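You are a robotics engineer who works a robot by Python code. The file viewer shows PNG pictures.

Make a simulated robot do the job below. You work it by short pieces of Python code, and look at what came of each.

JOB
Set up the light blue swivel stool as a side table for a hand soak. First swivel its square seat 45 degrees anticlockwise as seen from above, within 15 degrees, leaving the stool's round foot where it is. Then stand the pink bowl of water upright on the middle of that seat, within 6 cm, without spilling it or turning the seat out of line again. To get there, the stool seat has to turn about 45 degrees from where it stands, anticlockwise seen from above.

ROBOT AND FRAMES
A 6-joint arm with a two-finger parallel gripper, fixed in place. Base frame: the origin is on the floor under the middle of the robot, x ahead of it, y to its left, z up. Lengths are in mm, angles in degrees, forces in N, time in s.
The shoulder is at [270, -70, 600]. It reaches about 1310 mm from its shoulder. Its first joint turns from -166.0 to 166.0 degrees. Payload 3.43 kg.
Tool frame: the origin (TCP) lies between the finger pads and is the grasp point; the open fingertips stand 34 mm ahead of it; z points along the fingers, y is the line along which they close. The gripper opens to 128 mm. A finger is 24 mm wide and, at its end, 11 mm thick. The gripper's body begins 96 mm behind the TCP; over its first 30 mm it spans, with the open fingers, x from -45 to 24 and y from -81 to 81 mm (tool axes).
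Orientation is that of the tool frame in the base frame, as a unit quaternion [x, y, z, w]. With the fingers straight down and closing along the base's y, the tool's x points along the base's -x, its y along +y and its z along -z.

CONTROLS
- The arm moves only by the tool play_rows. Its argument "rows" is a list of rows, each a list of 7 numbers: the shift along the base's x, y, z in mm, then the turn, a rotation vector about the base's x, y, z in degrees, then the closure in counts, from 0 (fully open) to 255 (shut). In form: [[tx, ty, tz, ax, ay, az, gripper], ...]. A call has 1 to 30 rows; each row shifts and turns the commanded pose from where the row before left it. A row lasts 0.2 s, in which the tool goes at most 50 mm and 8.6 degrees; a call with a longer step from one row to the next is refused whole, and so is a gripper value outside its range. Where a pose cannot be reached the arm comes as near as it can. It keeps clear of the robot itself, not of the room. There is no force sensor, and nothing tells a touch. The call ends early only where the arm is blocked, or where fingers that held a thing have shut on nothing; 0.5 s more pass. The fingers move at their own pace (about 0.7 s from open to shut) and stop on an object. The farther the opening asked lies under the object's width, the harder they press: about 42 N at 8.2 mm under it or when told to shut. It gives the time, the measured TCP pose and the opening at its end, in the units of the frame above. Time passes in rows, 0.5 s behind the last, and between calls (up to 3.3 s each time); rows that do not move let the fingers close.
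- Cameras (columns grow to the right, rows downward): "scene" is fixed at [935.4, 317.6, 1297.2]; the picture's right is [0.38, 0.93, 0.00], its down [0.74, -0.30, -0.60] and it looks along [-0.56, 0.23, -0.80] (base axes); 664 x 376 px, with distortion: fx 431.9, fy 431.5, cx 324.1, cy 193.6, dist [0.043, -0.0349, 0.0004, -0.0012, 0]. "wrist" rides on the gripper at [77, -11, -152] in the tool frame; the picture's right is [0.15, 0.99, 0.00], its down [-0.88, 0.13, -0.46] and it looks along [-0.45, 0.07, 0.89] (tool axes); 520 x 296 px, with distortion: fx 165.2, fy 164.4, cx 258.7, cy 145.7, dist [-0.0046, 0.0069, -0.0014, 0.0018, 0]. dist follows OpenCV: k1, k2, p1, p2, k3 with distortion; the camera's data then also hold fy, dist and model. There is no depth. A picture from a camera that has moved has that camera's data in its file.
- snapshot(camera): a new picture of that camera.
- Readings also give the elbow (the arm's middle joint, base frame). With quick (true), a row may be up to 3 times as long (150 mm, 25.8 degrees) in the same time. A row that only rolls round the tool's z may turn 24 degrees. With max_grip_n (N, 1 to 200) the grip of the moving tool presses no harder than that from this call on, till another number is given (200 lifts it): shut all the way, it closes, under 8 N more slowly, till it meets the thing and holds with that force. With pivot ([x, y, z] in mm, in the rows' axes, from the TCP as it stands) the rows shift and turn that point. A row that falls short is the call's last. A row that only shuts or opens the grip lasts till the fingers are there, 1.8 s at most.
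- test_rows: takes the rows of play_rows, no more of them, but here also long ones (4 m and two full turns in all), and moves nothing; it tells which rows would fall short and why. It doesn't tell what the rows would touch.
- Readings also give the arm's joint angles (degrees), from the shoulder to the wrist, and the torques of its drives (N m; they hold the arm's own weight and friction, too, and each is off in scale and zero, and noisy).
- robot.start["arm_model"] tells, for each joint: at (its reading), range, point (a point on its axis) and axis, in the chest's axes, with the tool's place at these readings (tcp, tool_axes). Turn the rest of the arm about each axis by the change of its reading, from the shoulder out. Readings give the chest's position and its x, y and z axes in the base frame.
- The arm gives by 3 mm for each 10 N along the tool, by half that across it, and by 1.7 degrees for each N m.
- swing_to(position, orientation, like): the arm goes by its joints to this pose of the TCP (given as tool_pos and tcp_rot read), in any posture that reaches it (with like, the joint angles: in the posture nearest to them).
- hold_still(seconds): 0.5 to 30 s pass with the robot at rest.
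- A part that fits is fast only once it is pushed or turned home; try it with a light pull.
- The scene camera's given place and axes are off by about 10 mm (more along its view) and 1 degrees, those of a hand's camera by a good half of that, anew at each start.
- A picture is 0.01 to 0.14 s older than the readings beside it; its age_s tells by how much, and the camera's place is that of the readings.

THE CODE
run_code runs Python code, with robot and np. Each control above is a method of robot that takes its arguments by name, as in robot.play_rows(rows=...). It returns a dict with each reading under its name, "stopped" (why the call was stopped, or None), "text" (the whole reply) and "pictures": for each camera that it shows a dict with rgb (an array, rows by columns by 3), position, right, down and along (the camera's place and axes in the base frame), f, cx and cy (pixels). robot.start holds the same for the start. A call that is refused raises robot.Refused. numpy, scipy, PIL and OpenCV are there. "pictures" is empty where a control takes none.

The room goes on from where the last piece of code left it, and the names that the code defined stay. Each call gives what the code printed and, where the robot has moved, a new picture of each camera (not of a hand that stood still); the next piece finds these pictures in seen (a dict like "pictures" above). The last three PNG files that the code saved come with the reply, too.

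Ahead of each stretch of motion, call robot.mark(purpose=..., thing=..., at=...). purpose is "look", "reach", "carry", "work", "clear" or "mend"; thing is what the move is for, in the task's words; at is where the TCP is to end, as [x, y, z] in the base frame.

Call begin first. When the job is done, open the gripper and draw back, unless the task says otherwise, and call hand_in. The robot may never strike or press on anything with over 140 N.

Request:
begin()

```text
The code runs in /workdir/runs/start0.
time_s: 0.0
tool_pos: [248.2, 720.5, 767.2]
tcp_rot: [-0.001, 1.0, -0.001, -0.001]
opening: 128.2
joint angles: [-91.6, 27.5, 0.0, 75.6, 0.1, 76.8, 91.6]
joint torques: [-0.16, -44.1, -0.23, -15.72, -0.12, 0.08, -0.06]
elbow: [262.6, 229.4, 1087.5]
chest position: [269.8, 1.7, 597.7]
chest axes: [[1.0, 0.0, -0.0011], [0.0, 1.0, -0.0018], [0.0011, 0.0018, 1.0]]
at 0 s; pictures: scene, wrist
```

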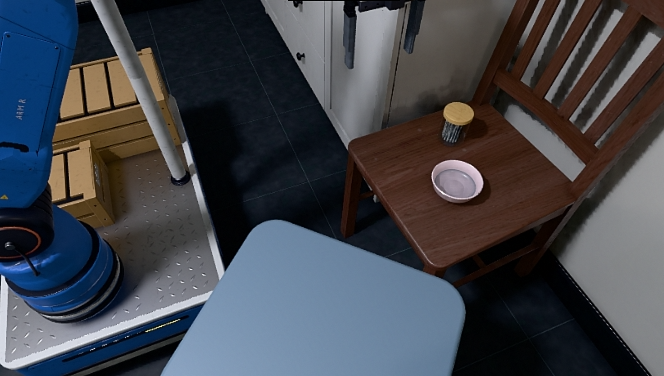

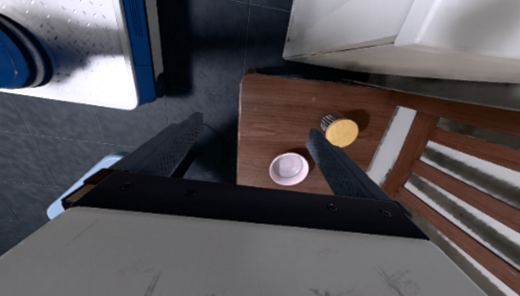

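```python
import cv2, json
from PIL import Image
s=robot.start
for k,v in s.items():
    if k!='pictures': print(k, v)
for c,p in s['pictures'].items():
    print(c,{k:(v if k!='rgb' else v.shape) for k,v in p.items()})
    Image.fromarray(p['rgb']).resize((p['rgb'].shape[1]*3,p['rgb'].shape[0]*3),Image.BICUBIC).save(c+'0.png')
```

```text
stopped None
text time_s: 0.0
tool_pos: [248.2, 720.5, 767.2]
tcp_rot: [-0.001, 1.0, -0.001, -0.001]
opening: 128.2
joint angles: [-91.6, 27.5, 0.0, 75.6, 0.1, 76.8, 91.6]
joint torques: [-0.16, -44.1, -0.23, -15.72, -0.12, 0.08, -0.06]
elbow: [262.6, 229.4, 1087.5]
chest position: [269.8, 1.7, 597.7]
chest axes: [[1.0, 0.0, -0.0011], [0.0, 1.0, -0.0018], [0.0011, 0.0018, 1.0]]
time_s 0.0
tool_pos [248.2, 720.5, 767.2]
tcp_rot [-0.001, 1.0, -0.001, -0.001]
opening 128.2
joint angles [-91.6, 27.5, 0.0, 75.6, 0.1, 76.8, 91.6]
joint torques [-0.16, -44.1, -0.23, -15.72, -0.12, 0.08, -0.06]
elbow [262.6, 229.4, 1087.5]
chest position [269.8, 1.7, 597.7]
chest axes [[1.0, 0.0, -0.0011], [0.0, 1.0, -0.0018], [0.0011, 0.0018, 1.0]]
arm_model {'at': [-91.63, 27.5, 0.0, 75.56, 0.07, 76.83, 91.57], 'range': [[-164.0, 164.0], [-84.0, 118.0], [0.0, 0.0], [2.0, 147.0], [-164.0, 164.0], [-115.0, 115.0], [-172.0, 172.0]], 'point': [[-0.5, -70.8, -163.6], [-0.6, -71.1, 1.4], [-3.1, 7.9, 153.8], [-9.8, 232.1, 488.9], [-14.5, 394.1, 497.7], [-23.6, 717.1, 423.3], [-23.6, 717.4, 353.3]], 'axis': [[0.0011, 0.0018, -1.0], [-0.9996, -0.0285, -0.0011], [0.0, 0.0, 0.0], [-0.9996, -0.0285, -0.0011], [-0.0276, 0.9741, -0.2242], [-0.9996, -0.0282, 0.0001], [-0.0002, 0.0036, -1.0]], 'slides': [False, False, False, False, False, False, False], 'tcp': [-23.7, 718.0, 172.3], 'tool_axes': [[-1.0, -0.0009, 0.0002], [-0.0009, 1.0, 0.0036], [-0.0002, 0.0036, -1.0]]}
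scene {'position': array([ 935.4,  317.6, 1297.2]), 'right': array([0.3797, 0.9251, 0.    ]), 'down': array([ 0.7396, -0.3035, -0.6007]), 'along': array([-0.5557,  0.2281, -0.7995]), 'f': 431.9, 'cx': 324.1, 'cy': 193.6, 'fy': 431.5, 'dist': array([ 0.043 , -0.0349,  0.0004, -0.0012,  0.    ]), 'model': 'radial', 'age_s': 0.046, 'rgb': (376, 664, 3)}
wrist {'position': array([169.5, 708.1, 920.5]), 'right': array([-1.470e-01,  9.891e-01, -1.000e-04]), 'down': array([0.8819, 0.1311, 0.453 ]), 'along': array([ 0.4481,  0.0665, -0.8916]), 'f': 165.2, 'cx': 258.7, 'cy': 145.7, 'fy': 164.4, 'dist': array([-0.0046,  0.0069, -0.0014,  0.0018,  0.    ]), 'model': 'radial', 'age_s': 0.054, 'rgb': (296, 520, 3)}
at 0 s; pictures: scene0.png, wrist0.png
```

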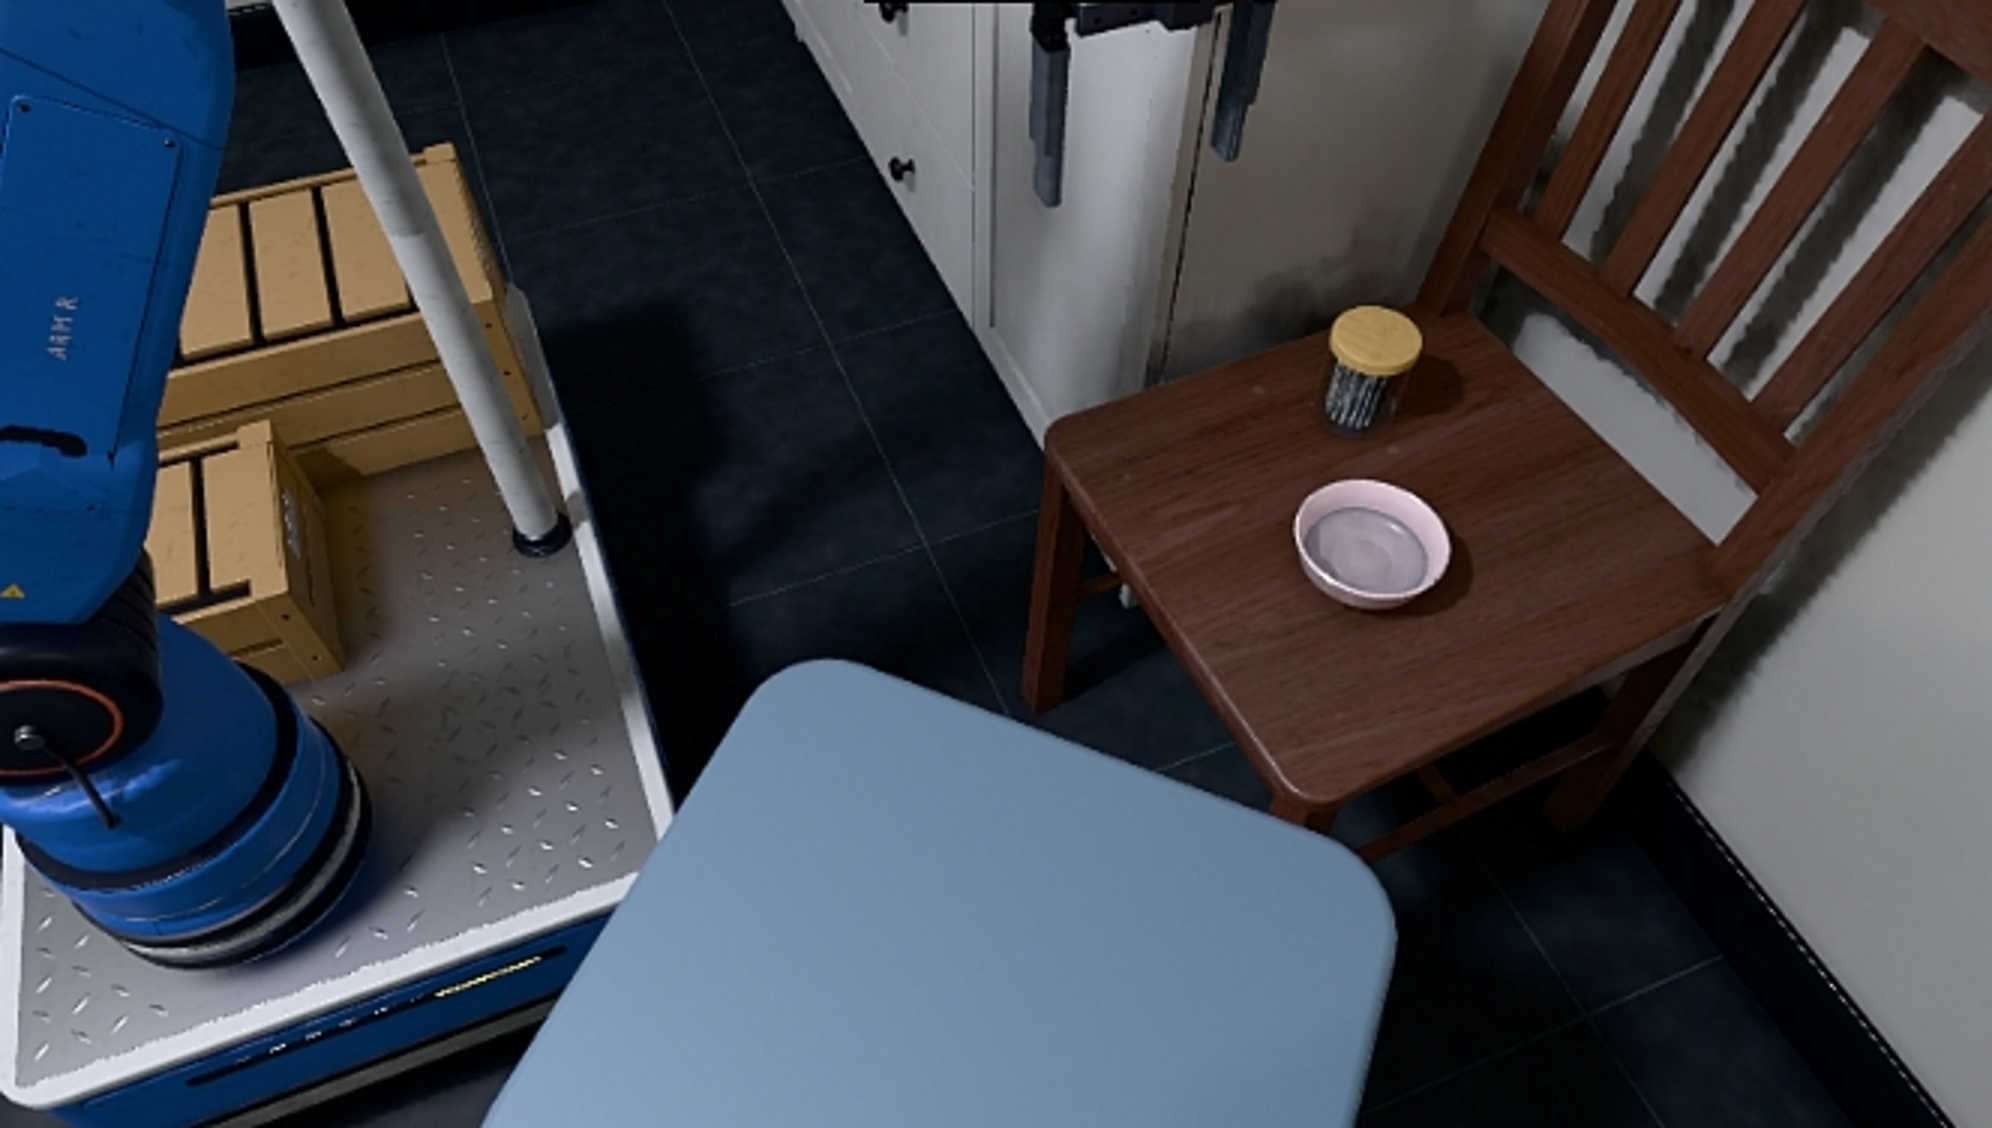

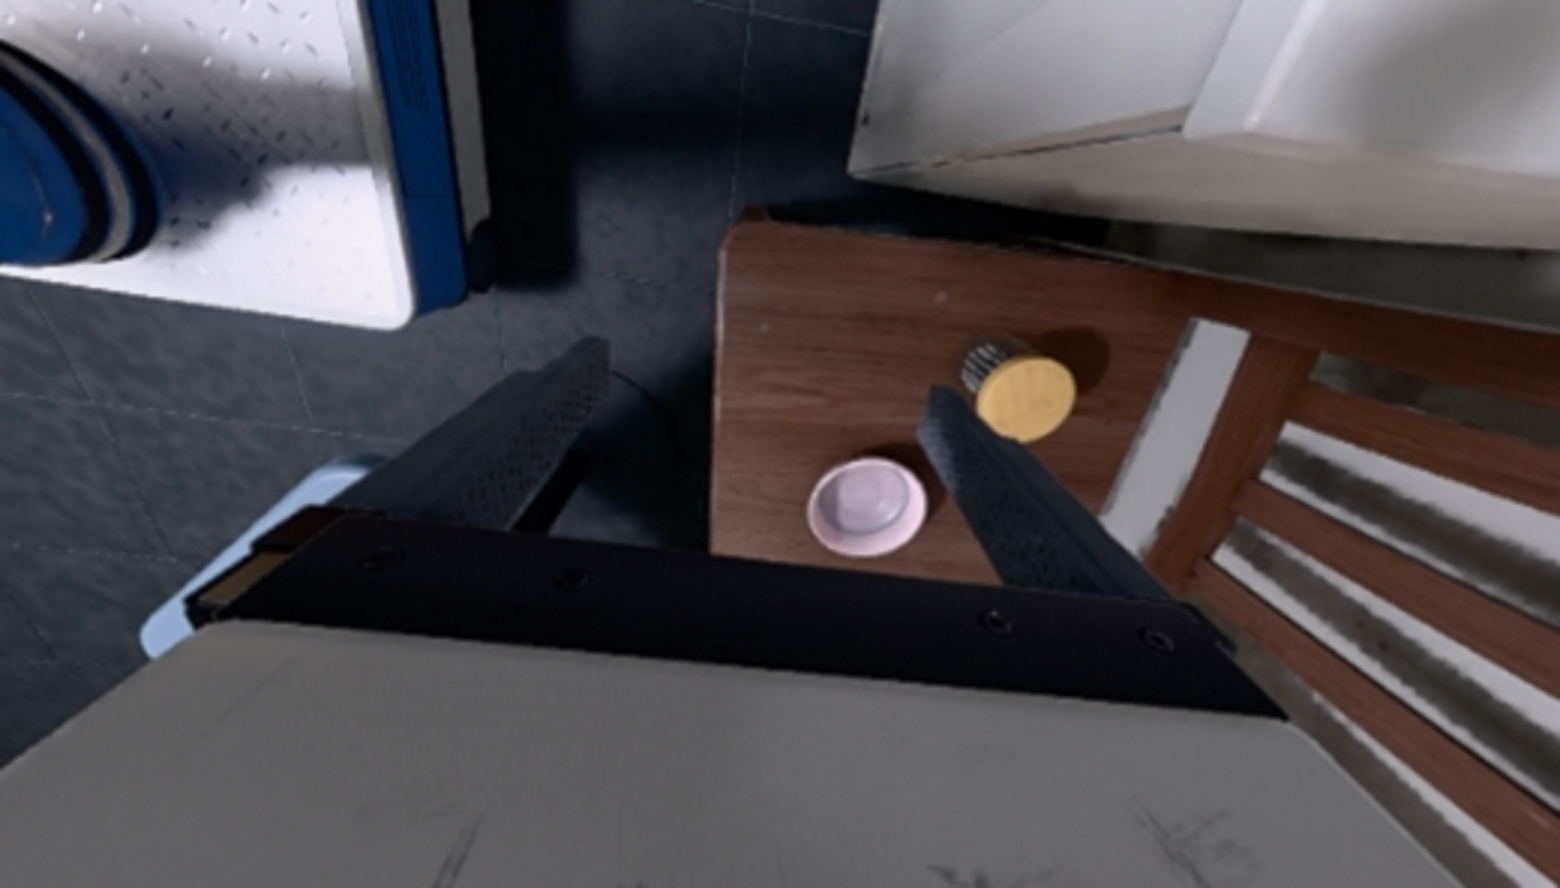

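```python
from scipy.spatial.transform import Rotation as Rot
from scipy.optimize import least_squares
S0=s['pictures']['scene']; W0=s['pictures']['wrist']
def KK(p): return np.array([[p['f'],0,p['cx']],[0,p['fy'],p['cy']],[0,0,1.]])
def RR(p): return np.array([p['right'],p['down'],p['along']],float)
def ray(p,uv):
    uv=np.asarray(uv,float).reshape(-1,1,2)
    n=cv2.undistortPoints(uv,KK(p),np.array(p['dist'],float)).reshape(-1,2)
    d=np.c_[n,np.ones(len(n))]@RR(p)
    return d/np.linalg.norm(d,axis=1,keepdims=True)
def proj(p,X):
    X=np.asarray(X,float).reshape(-1,3)
    c=(X-p['position'])@RR(p).T
    uv,_=cv2.projectPoints(c,np.zeros(3),np.zeros(3),KK(p),np.array(p['dist'],float))
    return uv.reshape(-1,2)
def onz(p,uv,z):
    d=ray(p,uv); t=(z-p['position'][2])/d[:,2]
    return p['position']+d*t[:,None]
def tri(obs):
    A=np.zeros((3,3));b=np.zeros(3)
    for p,uv in obs:
        d=ray(p,uv)[0];M=np.eye(3)-np.outer(d,d);A+=M;b+=M@p['position']
    X=np.linalg.solve(A,b)
    return X.round(1),[np.round(proj(p,X)[0]-uv,1) for p,uv in obs]
def u3(x,y,k=3): return np.array([(x+.5)/k-.5,(y+.5)/k-.5])
np.set_printoptions(suppress=True,precision=2,linewidth=150)
print('bowl rim',tri([(S0,u3(1372,540)),(W0,u3(867,507))]))
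print('lid',tri([(S0,u3(1377,336)),(W0,u3(1027,399))]))
print('chair corner',tri([(S0,u3(1052,428)),(W0,u3(733,230))]))
print('spot',tri([(S0,u3(1258,389)),(W0,u3(940,296))]))
print('spot',tri([(S0,u3(1127,476)),(W0,u3(765,327))]))
print('seat corner',tri([(S0,u3(820,660)),(W0,u3(360,457))]))
print('fingertips', proj(S0,[[248,720.5-69,733],[248,720.5+69,733]])*3, proj(W0,[[248,720.5-69,733],[248,720.5+69,733]])*3)
for z in (450,500,550,600,650,700):
    print(z, onz(S0,[u3(484,1127),u3(755,690),u3(870,668),u3(1340,843),u3(1395,950),u3(1357,1127)],z)[:,:2].round(0).tolist())
def crop(p,x0,y0,x1,y1,k,name,gain=1):
    a=p['rgb'][y0:y1,x0:x1].astype(float)
    a=(255*(a/255)**(1/gain)).clip(0,255).astype(np.uint8)
    Image.fromarray(a).resize(((x1-x0)*k,(y1-y0)*k),Image.BICUBIC).save(name)
crop(W0,30,100,250,240,7,'a.png',1.8)
crop(S0,410,90,510,220,9,'b.png',1.2)
```

```text
bowl rim (array([456. , 851.3, 489.4]), [array([-2.4,  0.9]), array([1.5, 1. ])])
lid (array([297.4, 943.9, 537.6]), [array([-2.3,  1.3]), array([2.4, 1.2])])
chair corner (array([212. , 681.9, 453. ]), [array([-3. , -0.3]), array([2.5, 2. ])])
spot (array([239.6, 878.4, 448.7]), [array([-2.6,  0.8]), array([2.2, 1.3])])
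spot (array([291.2, 719.5, 453.4]), [array([-2.3,  0.1]), array([1.8, 1.2])])
seat corner (array([430.3, 398.1, 551.8]), [array([-5.6, -2.1]), array([5.6, 2.2])])
fingertips [[1040.62  194.  ]
 [1215.03  148.5 ]] [[607.98 379.65]
 [940.91 425.06]]
450 [[621.0, 121.0], [379.0, 365.0], [394.0, 453.0], [659.0, 712.0], [740.0, 704.0], [826.0, 619.0]]
500 [[640.0, 133.0], [412.0, 362.0], [426.0, 445.0], [675.0, 688.0], [751.0, 681.0], [833.0, 601.0]]
550 [[658.0, 144.0], [445.0, 359.0], [458.0, 437.0], [692.0, 665.0], [763.0, 658.0], [839.0, 583.0]]
600 [[677.0, 156.0], [478.0, 356.0], [490.0, 429.0], [708.0, 642.0], [774.0, 635.0], [846.0, 565.0]]
650 [[695.0, 168.0], [510.0, 354.0], [522.0, 421.0], [724.0, 619.0], [786.0, 613.0], [852.0, 548.0]]
700 [[714.0, 179.0], [543.0, 351.0], [554.0, 413.0], [741.0, 595.0], [798.0, 590.0], [858.0, 530.0]]
at 0 s; pictures: a.png, b.png
```

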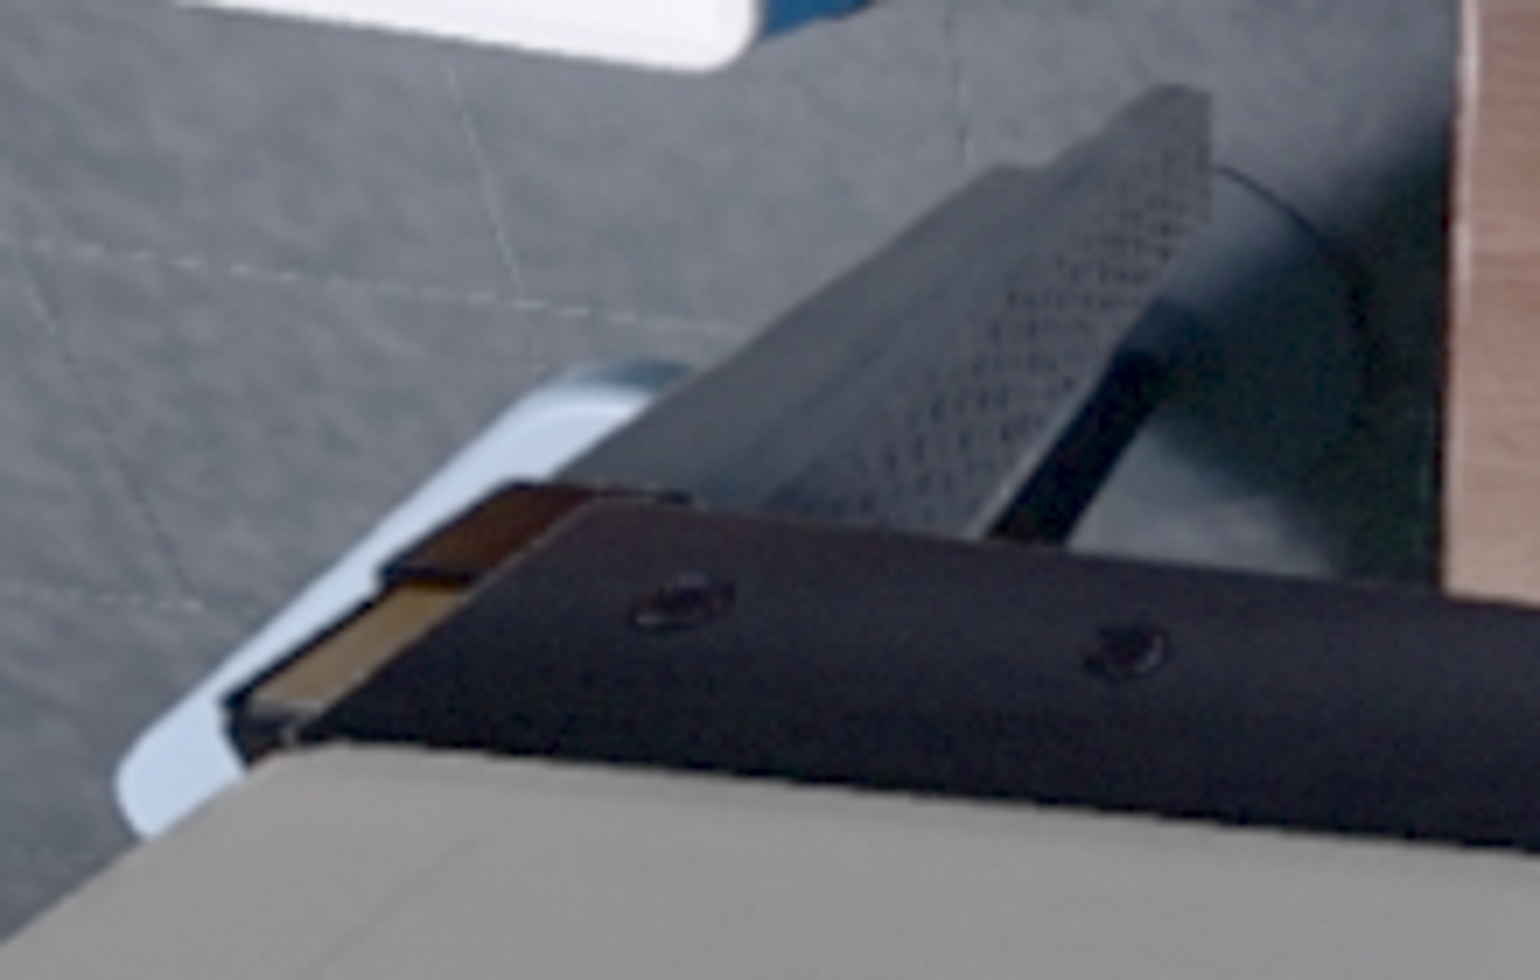

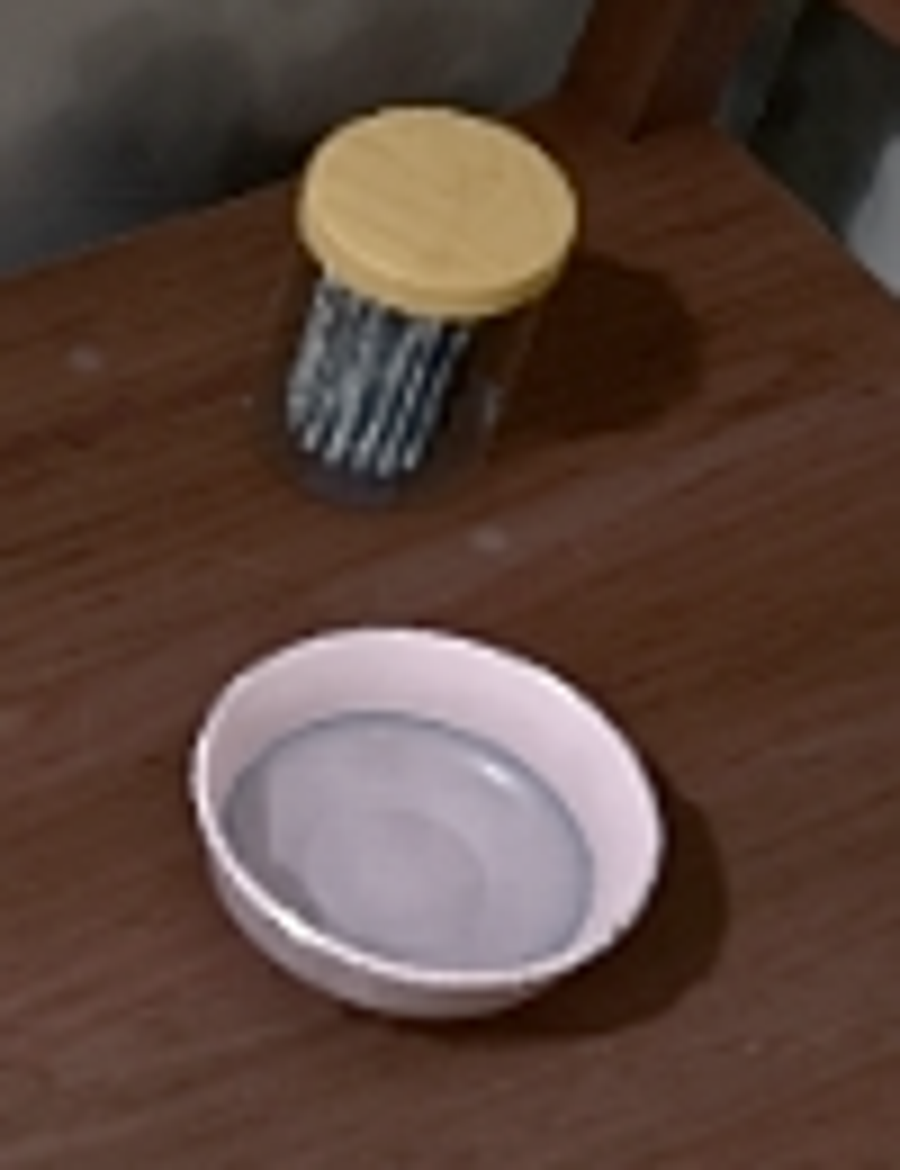

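```python
from scipy.ndimage import map_coordinates, gaussian_filter
def edge_radial(p,c,ch,rmin,rmax,angs):
    out=[]
    for a in angs:
        r=np.arange(rmin,rmax,0.1); d=np.array([np.cos(np.radians(a)),np.sin(np.radians(a))])
        v=map_coordinates(ch,[c[1]+r*d[1],c[0]+r*d[0]],order=3,mode='nearest')
        g=np.gradient(gaussian_filter(v,3)); i=np.argmin(g); out.append(c+r[i]*d)
    return np.array(out)
def circfit(P):
    A=np.c_[2*P[:,0],2*P[:,1],np.ones(len(P))];x=np.linalg.lstsq(A,(P[:,:2]**2).sum(1),rcond=None)[0]
    r=np.sqrt(x[2]+x[0]**2+x[1]**2);return x[:2],r,np.std(np.linalg.norm(P[:,:2]-x[:2],axis=1))
eS=edge_radial(S0,u3(1372,540),S0['rgb'][:,:,2].astype(float),17.5,32,np.arange(-175,25,5))
eW=edge_radial(W0,u3(867,507),W0['rgb'][:,:,2].astype(float),13,25,np.arange(0,360,5))
for z in (480,490,500):
    print(z,circfit(onz(S0,eS,z)),circfit(onz(W0,eW,z)))
crop(S0,150,0,430,280,5,'a.png',2.2)
crop(S0,330,0,440,80,12,'b.png',1.5)
crop(W0,0,0,320,200,5,'c.png',1.8)
```

```text
480 (array([446.76, 865.77]), np.float64(61.142901261993174), np.float64(0.3062504931564738)) (array([463.09, 848.43]), np.float64(63.55723337486718), np.float64(0.46925657109311497))
490 (array([452.74, 859.07]), np.float64(60.394701295497406), np.float64(0.3025029345030822)) (array([456.42, 845.24]), np.float64(62.11439039246129), np.float64(0.45860375449621804))
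500 (array([458.72, 852.36]), np.float64(59.64650132900587), np.float64(0.2987553758496973)) (array([449.76, 842.06]), np.float64(60.67154741005764), np.float64(0.44795093789932944))
at 0 s; pictures: a.png, b.png, c.png
```

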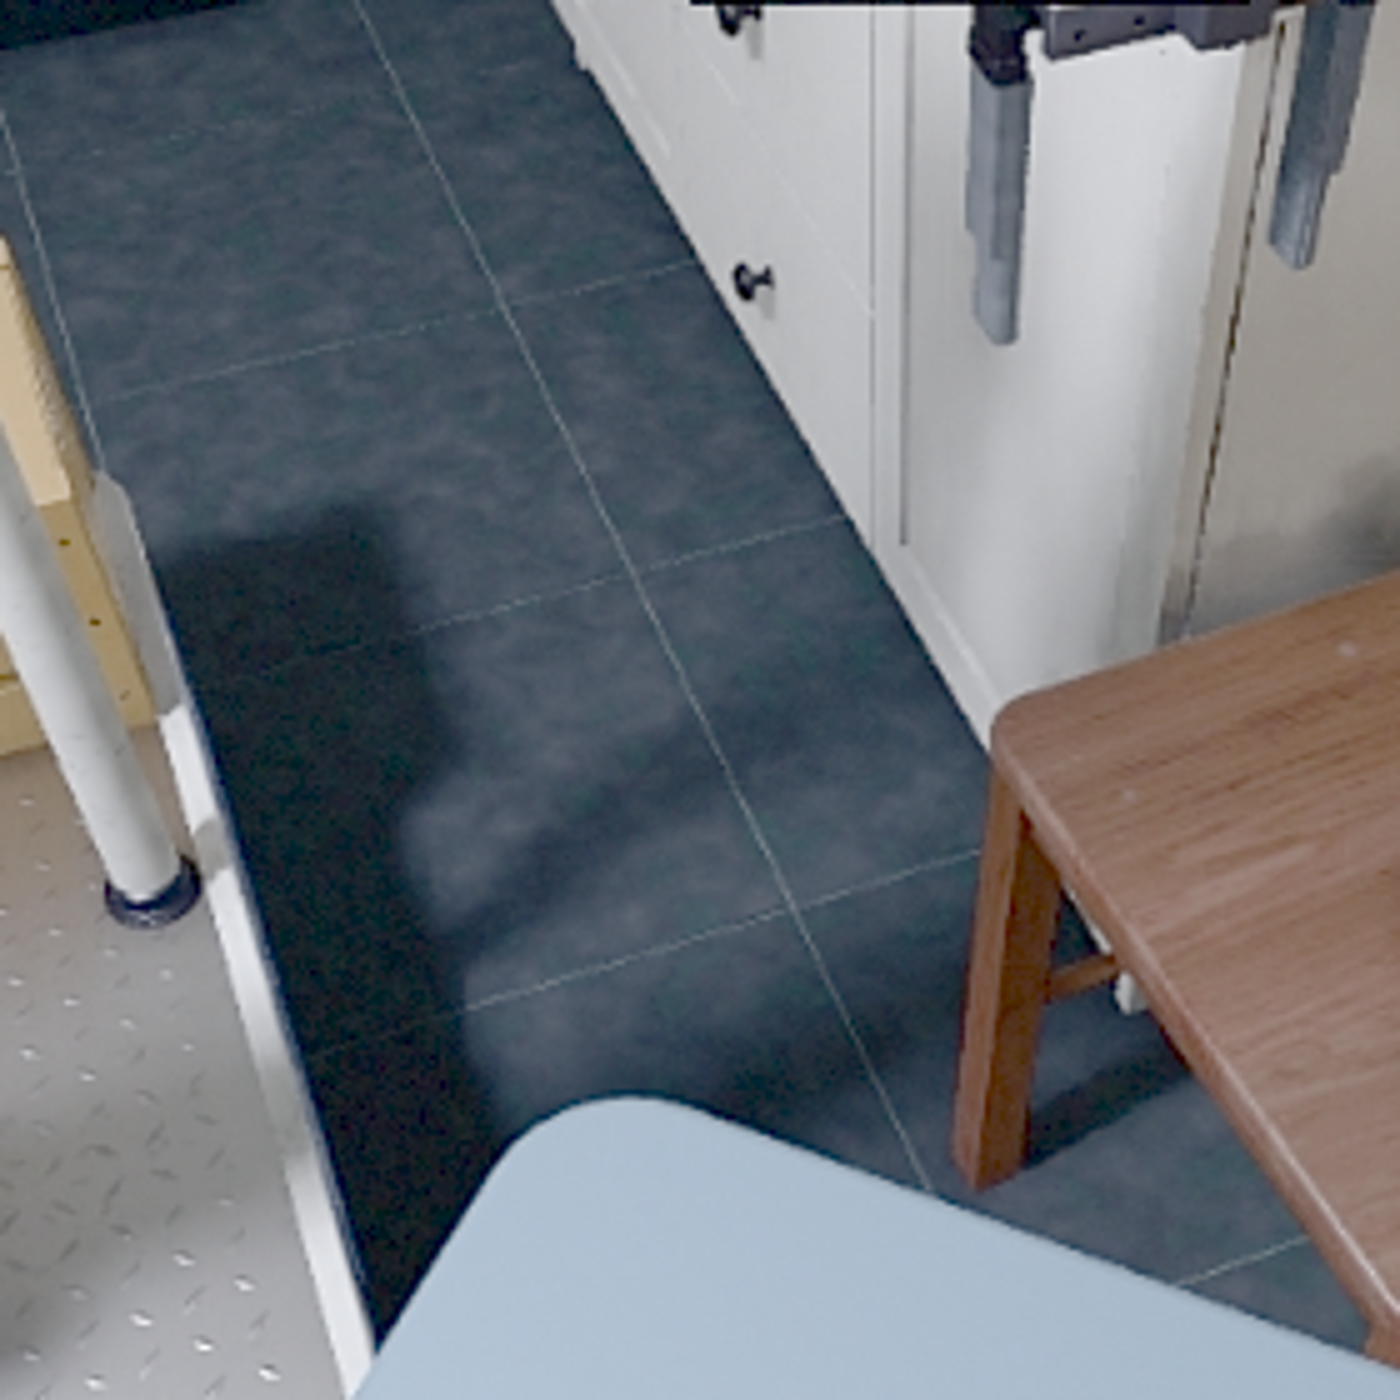

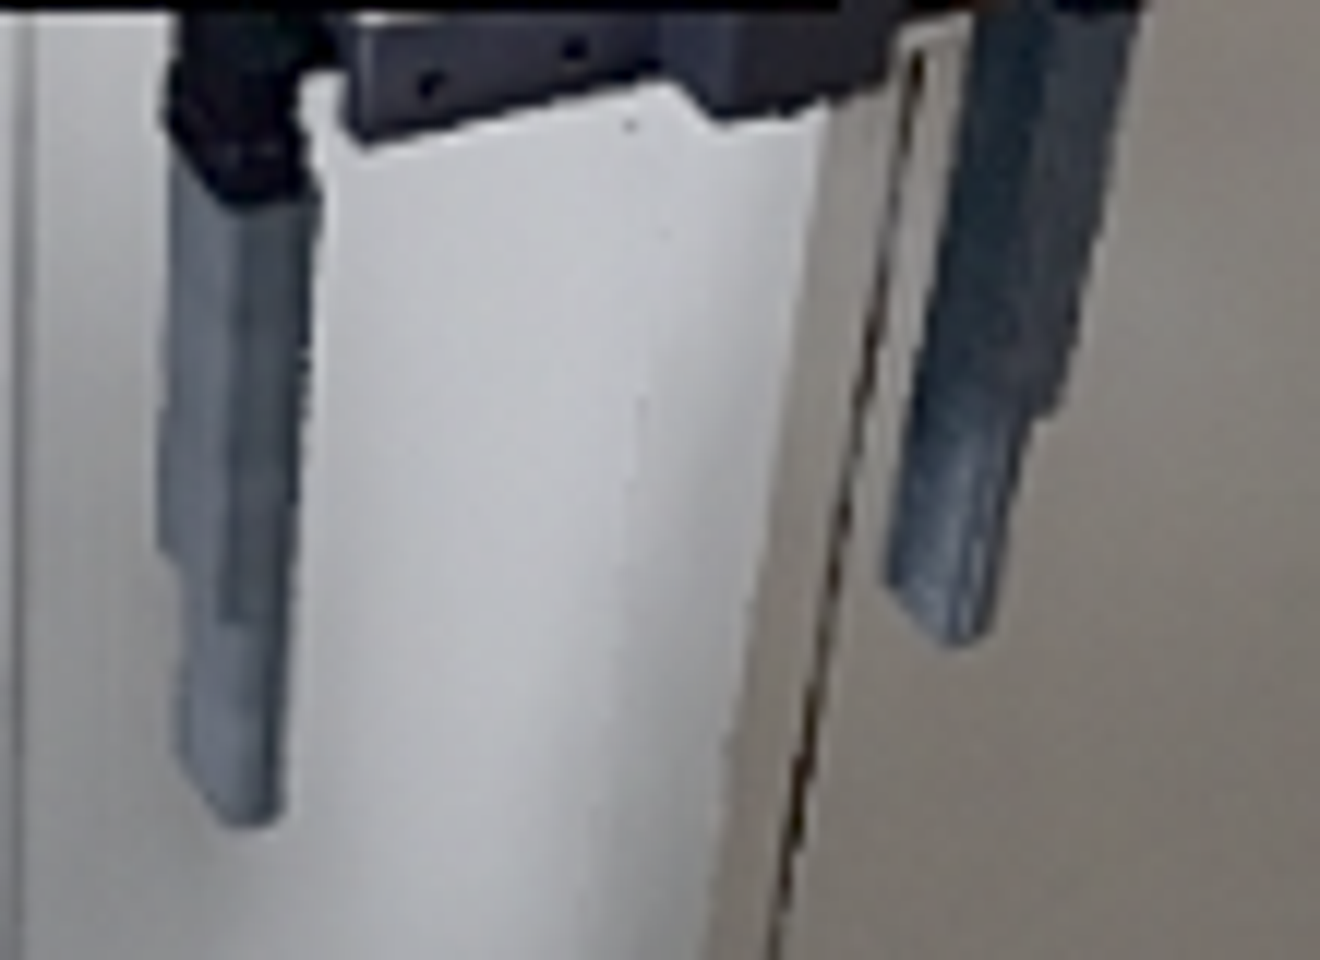

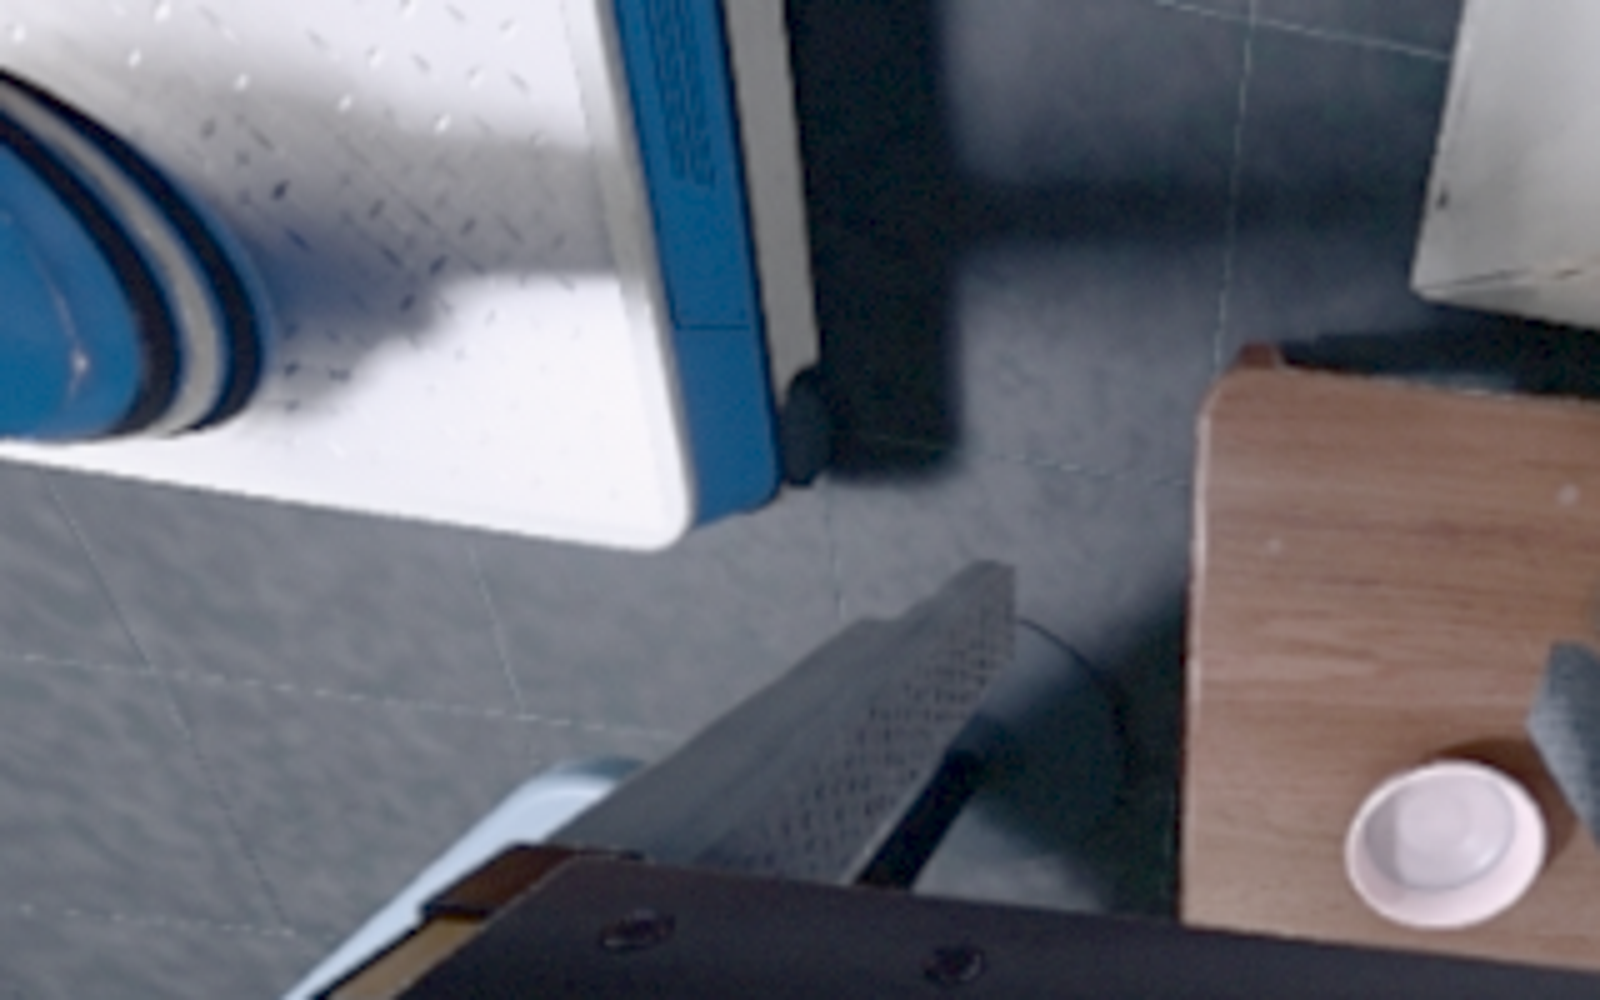

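```python
def seat_edge(p,seed,thr=None):
    a=p['rgb'].astype(float)
    m=((a[:,:,2]>95)&(a[:,:,2]-a[:,:,0]>22)&(a[:,:,0]>55)).astype(np.uint8)
    m=cv2.morphologyEx(m,cv2.MORPH_OPEN,np.ones((3,3)))
    n,l=cv2.connectedComponents(m); m=(l==l[seed[1],seed[0]]).astype(np.uint8)
    c=max(cv2.findContours(m,cv2.RETR_EXTERNAL,cv2.CHAIN_APPROX_NONE)[0],key=len)[:,0,:].astype(float)
    H,Wd=m.shape
    return c[(c[:,1]<H-3)&(c[:,0]>2)&(c[:,0]<Wd-3)&(c[:,1]>2)]
def sdf(P,q):
    cx,cy,th,h,r=q; c,s_=np.cos(np.radians(th)),np.sin(np.radians(th))
    d=P[:,:2]-[cx,cy]; l=np.abs(np.c_[d@[c,s_],d@[-s_,c]])-(h-r)
    return np.linalg.norm(np.maximum(l,0),axis=1)+np.minimum(l.max(1),0)-r
E0=seat_edge(S0,(330,320))
wp=np.array([u3(x,y,7)+[30,100] for x,y in [(135,832),(116,795),(130,755),(200,690),(300,598),(400,505),(500,415)]])
for z in (520,540,560,580,600):
    P=onz(S0,E0,z); r=least_squares(lambda q:sdf(P,q),[670,410,45,180,40],loss='soft_l1')
    print(z,r.x,np.std(r.fun),sdf(onz(W0,wp,z),r.x))
print('floor S',onz(S0,[u3(x,y,5)+[150,0] for x,y in [(503,303),(634,573),(793,908)]],0))
print('floor W',onz(W0,[u3(x,y,5) for x,y in [(1252,20),(524,717),(152,672),(290,935)]],0))
print('foot',circfit(onz(W0,[u3(x,y,7)+[30,100] for x,y in [(1220,168),(1280,200),(1330,250),(1360,310),(1368,360)]],12)), onz(W0,[u3(1150,360,7)+[30,100]],40))
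```

```text
520 [711.28 391.09  44.37 226.17  60.1 ] 0.7163164303918023 [52.95 41.08 20.19 -0.03  1.54  3.01  3.37]
540 [717.05 389.2   44.37 220.35  58.55] 0.6978638033163148 [14.97 11.25  5.33  5.56  7.06  8.46  8.79]
560 [722.82 387.31  44.37 214.53  57.01] 0.6794118927547204 [-10.6    1.57   9.74  11.16  12.58  13.91  14.23]
580 [728.59 385.41  44.37 208.71  55.46] 0.6609607439321186 [-7.39  7.7  15.42 16.76 18.1  19.35 27.96]
600 [734.35 383.52  44.37 202.89  53.92] 0.6425104016623067 [-0.38 13.83 21.1  22.36 23.62 25.49 52.52]
floor S [[-853.9   663.93    0.  ]
 [-444.97  660.03    0.  ]
 [ -44.54  653.86    0.  ]]
floor W [[ -48.37  636.52    0.  ]
 [ 756.07 -175.92   -0.  ]
 [ 758.52 -589.44   -0.  ]
 [1171.38 -595.86    0.  ]]
foot (array([700.45, 395.52]), np.float64(176.3335835291269), np.float64(0.35683723841859943)) [[706.38 388.22  40.  ]]
at 0 s; pictures: none, as the robot has not moved
```

```python
R0=Rot.from_quat([0,1,0,0])
def Ryaw(a): return Rot.from_euler('z',a,degrees=True)*R0
cmd={'p':np.array(s['tool_pos'],float),'R':Rot.from_quat(s['tcp_rot']),'g':0}
LOG=[]
def mkrows(P,Rs,G):
    rows=[];p=cmd['p'];R=cmd['R']
    for pi,Ri,g in zip(P,Rs,G):
        rows.append([*map(float,np.asarray(pi)-p),*map(float,(Ri*R.inv()).as_rotvec(degrees=True)),int(round(g))]);p=np.asarray(pi,float);R=Ri
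    return rows
def play(P,Rs,G,**kw):
    r=robot.play_rows(rows=mkrows(P,Rs,G),**kw)
    cmd.update(p=np.array(P[-1],float),R=Rs[-1],g=G[-1]);LOG.append(r)
    print(r['text']);print('stopped',r['stopped'],'cmd',cmd['p'],'rot err',(Rot.from_quat(r['tcp_rot'])*cmd['R'].inv()).as_rotvec(degrees=True))
    return r
def ease(n):
    t=np.arange(1,n+1)/n; return (1-np.cos(np.pi*t))/2
def line(p,R,g,n):
    u=ease(n);p=np.array(p,float);rv=(R*cmd['R'].inv()).as_rotvec()
    return [cmd['p']+(p-cmd['p'])*x for x in u],[Rot.from_rotvec(rv*x)*cmd['R'] for x in u],[g]*n
a=line([385,535,680],Ryaw(-45.6),255,10)
print(robot.test_rows(rows=mkrows(*a))['text'])
robot.mark(purpose='reach',thing='square seat of the light blue swivel stool',at=[435,472,540])
r1=play(*a)
print(r1['pictures'].keys())
```

```text
every row is in reach
time_s: 3.1
tool_pos: [383.7, 532.9, 681.2]
tcp_rot: [0.388, 0.922, 0.001, 0.001]
opening: 0.0
joint angles: [-79.5, 13.0, 0.0, 108.0, -0.3, 58.8, 125.2]
joint torques: [-0.07, -31.29, -0.07, -14.03, -0.07, 0.18, -0.09]
elbow: [301.2, 97.6, 1147.8]
joints allow a turn about the tool's z of: [40.0, -290.0]
chest position: [271.3, 0.3, 598.6]
chest axes: [[1.0, -0.0001, -0.0012], [0.0001, 1.0, -0.001], [0.0012, 0.001, 1.0]]
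stopped None cmd [385. 535. 680.] rot err [ 0.06 -0.15 -0.05]
dict_keys([])
at 3 s; pictures: scene, wrist
```

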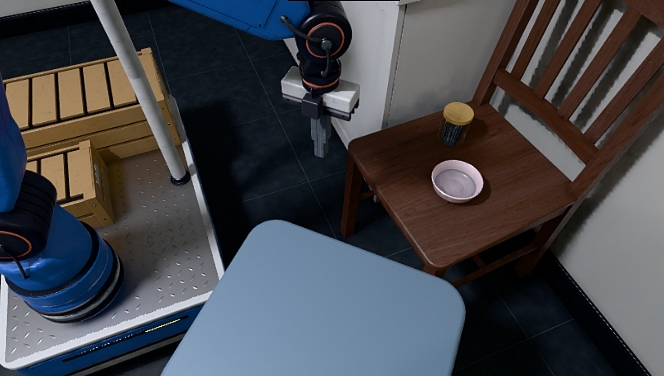

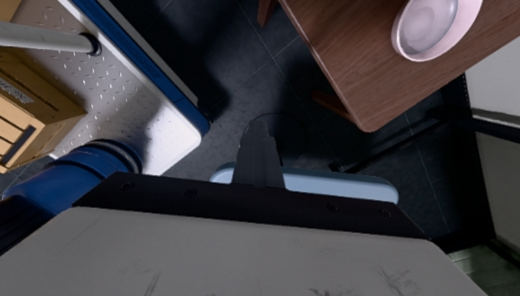

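```python
S1=seen['scene'];W1=seen['wrist']
print({k:v for k,v in W1.items() if k!='rgb'})
crop(W1,190,90,420,220,7,'a.png',2.0)
crop(W1,0,0,520,296,3,'b.png',2.0)
crop(S1,270,60,370,170,10,'c.png',1.6)
```

```text
{'position': array([320.7, 580.5, 834.5]), 'right': array([0.6, 0.8, 0. ]), 'down': array([ 0.71, -0.54,  0.46]), 'along': array([ 0.37, -0.27, -0.89]), 'f': 165.2, 'cx': 258.7, 'cy': 145.7, 'fy': 164.4, 'dist': array([-0.  ,  0.01, -0.  ,  0.  ,  0.  ]), 'model': 'radial', 'age_s': 0.031}
at 3 s; pictures: a.png, b.png, c.png
```

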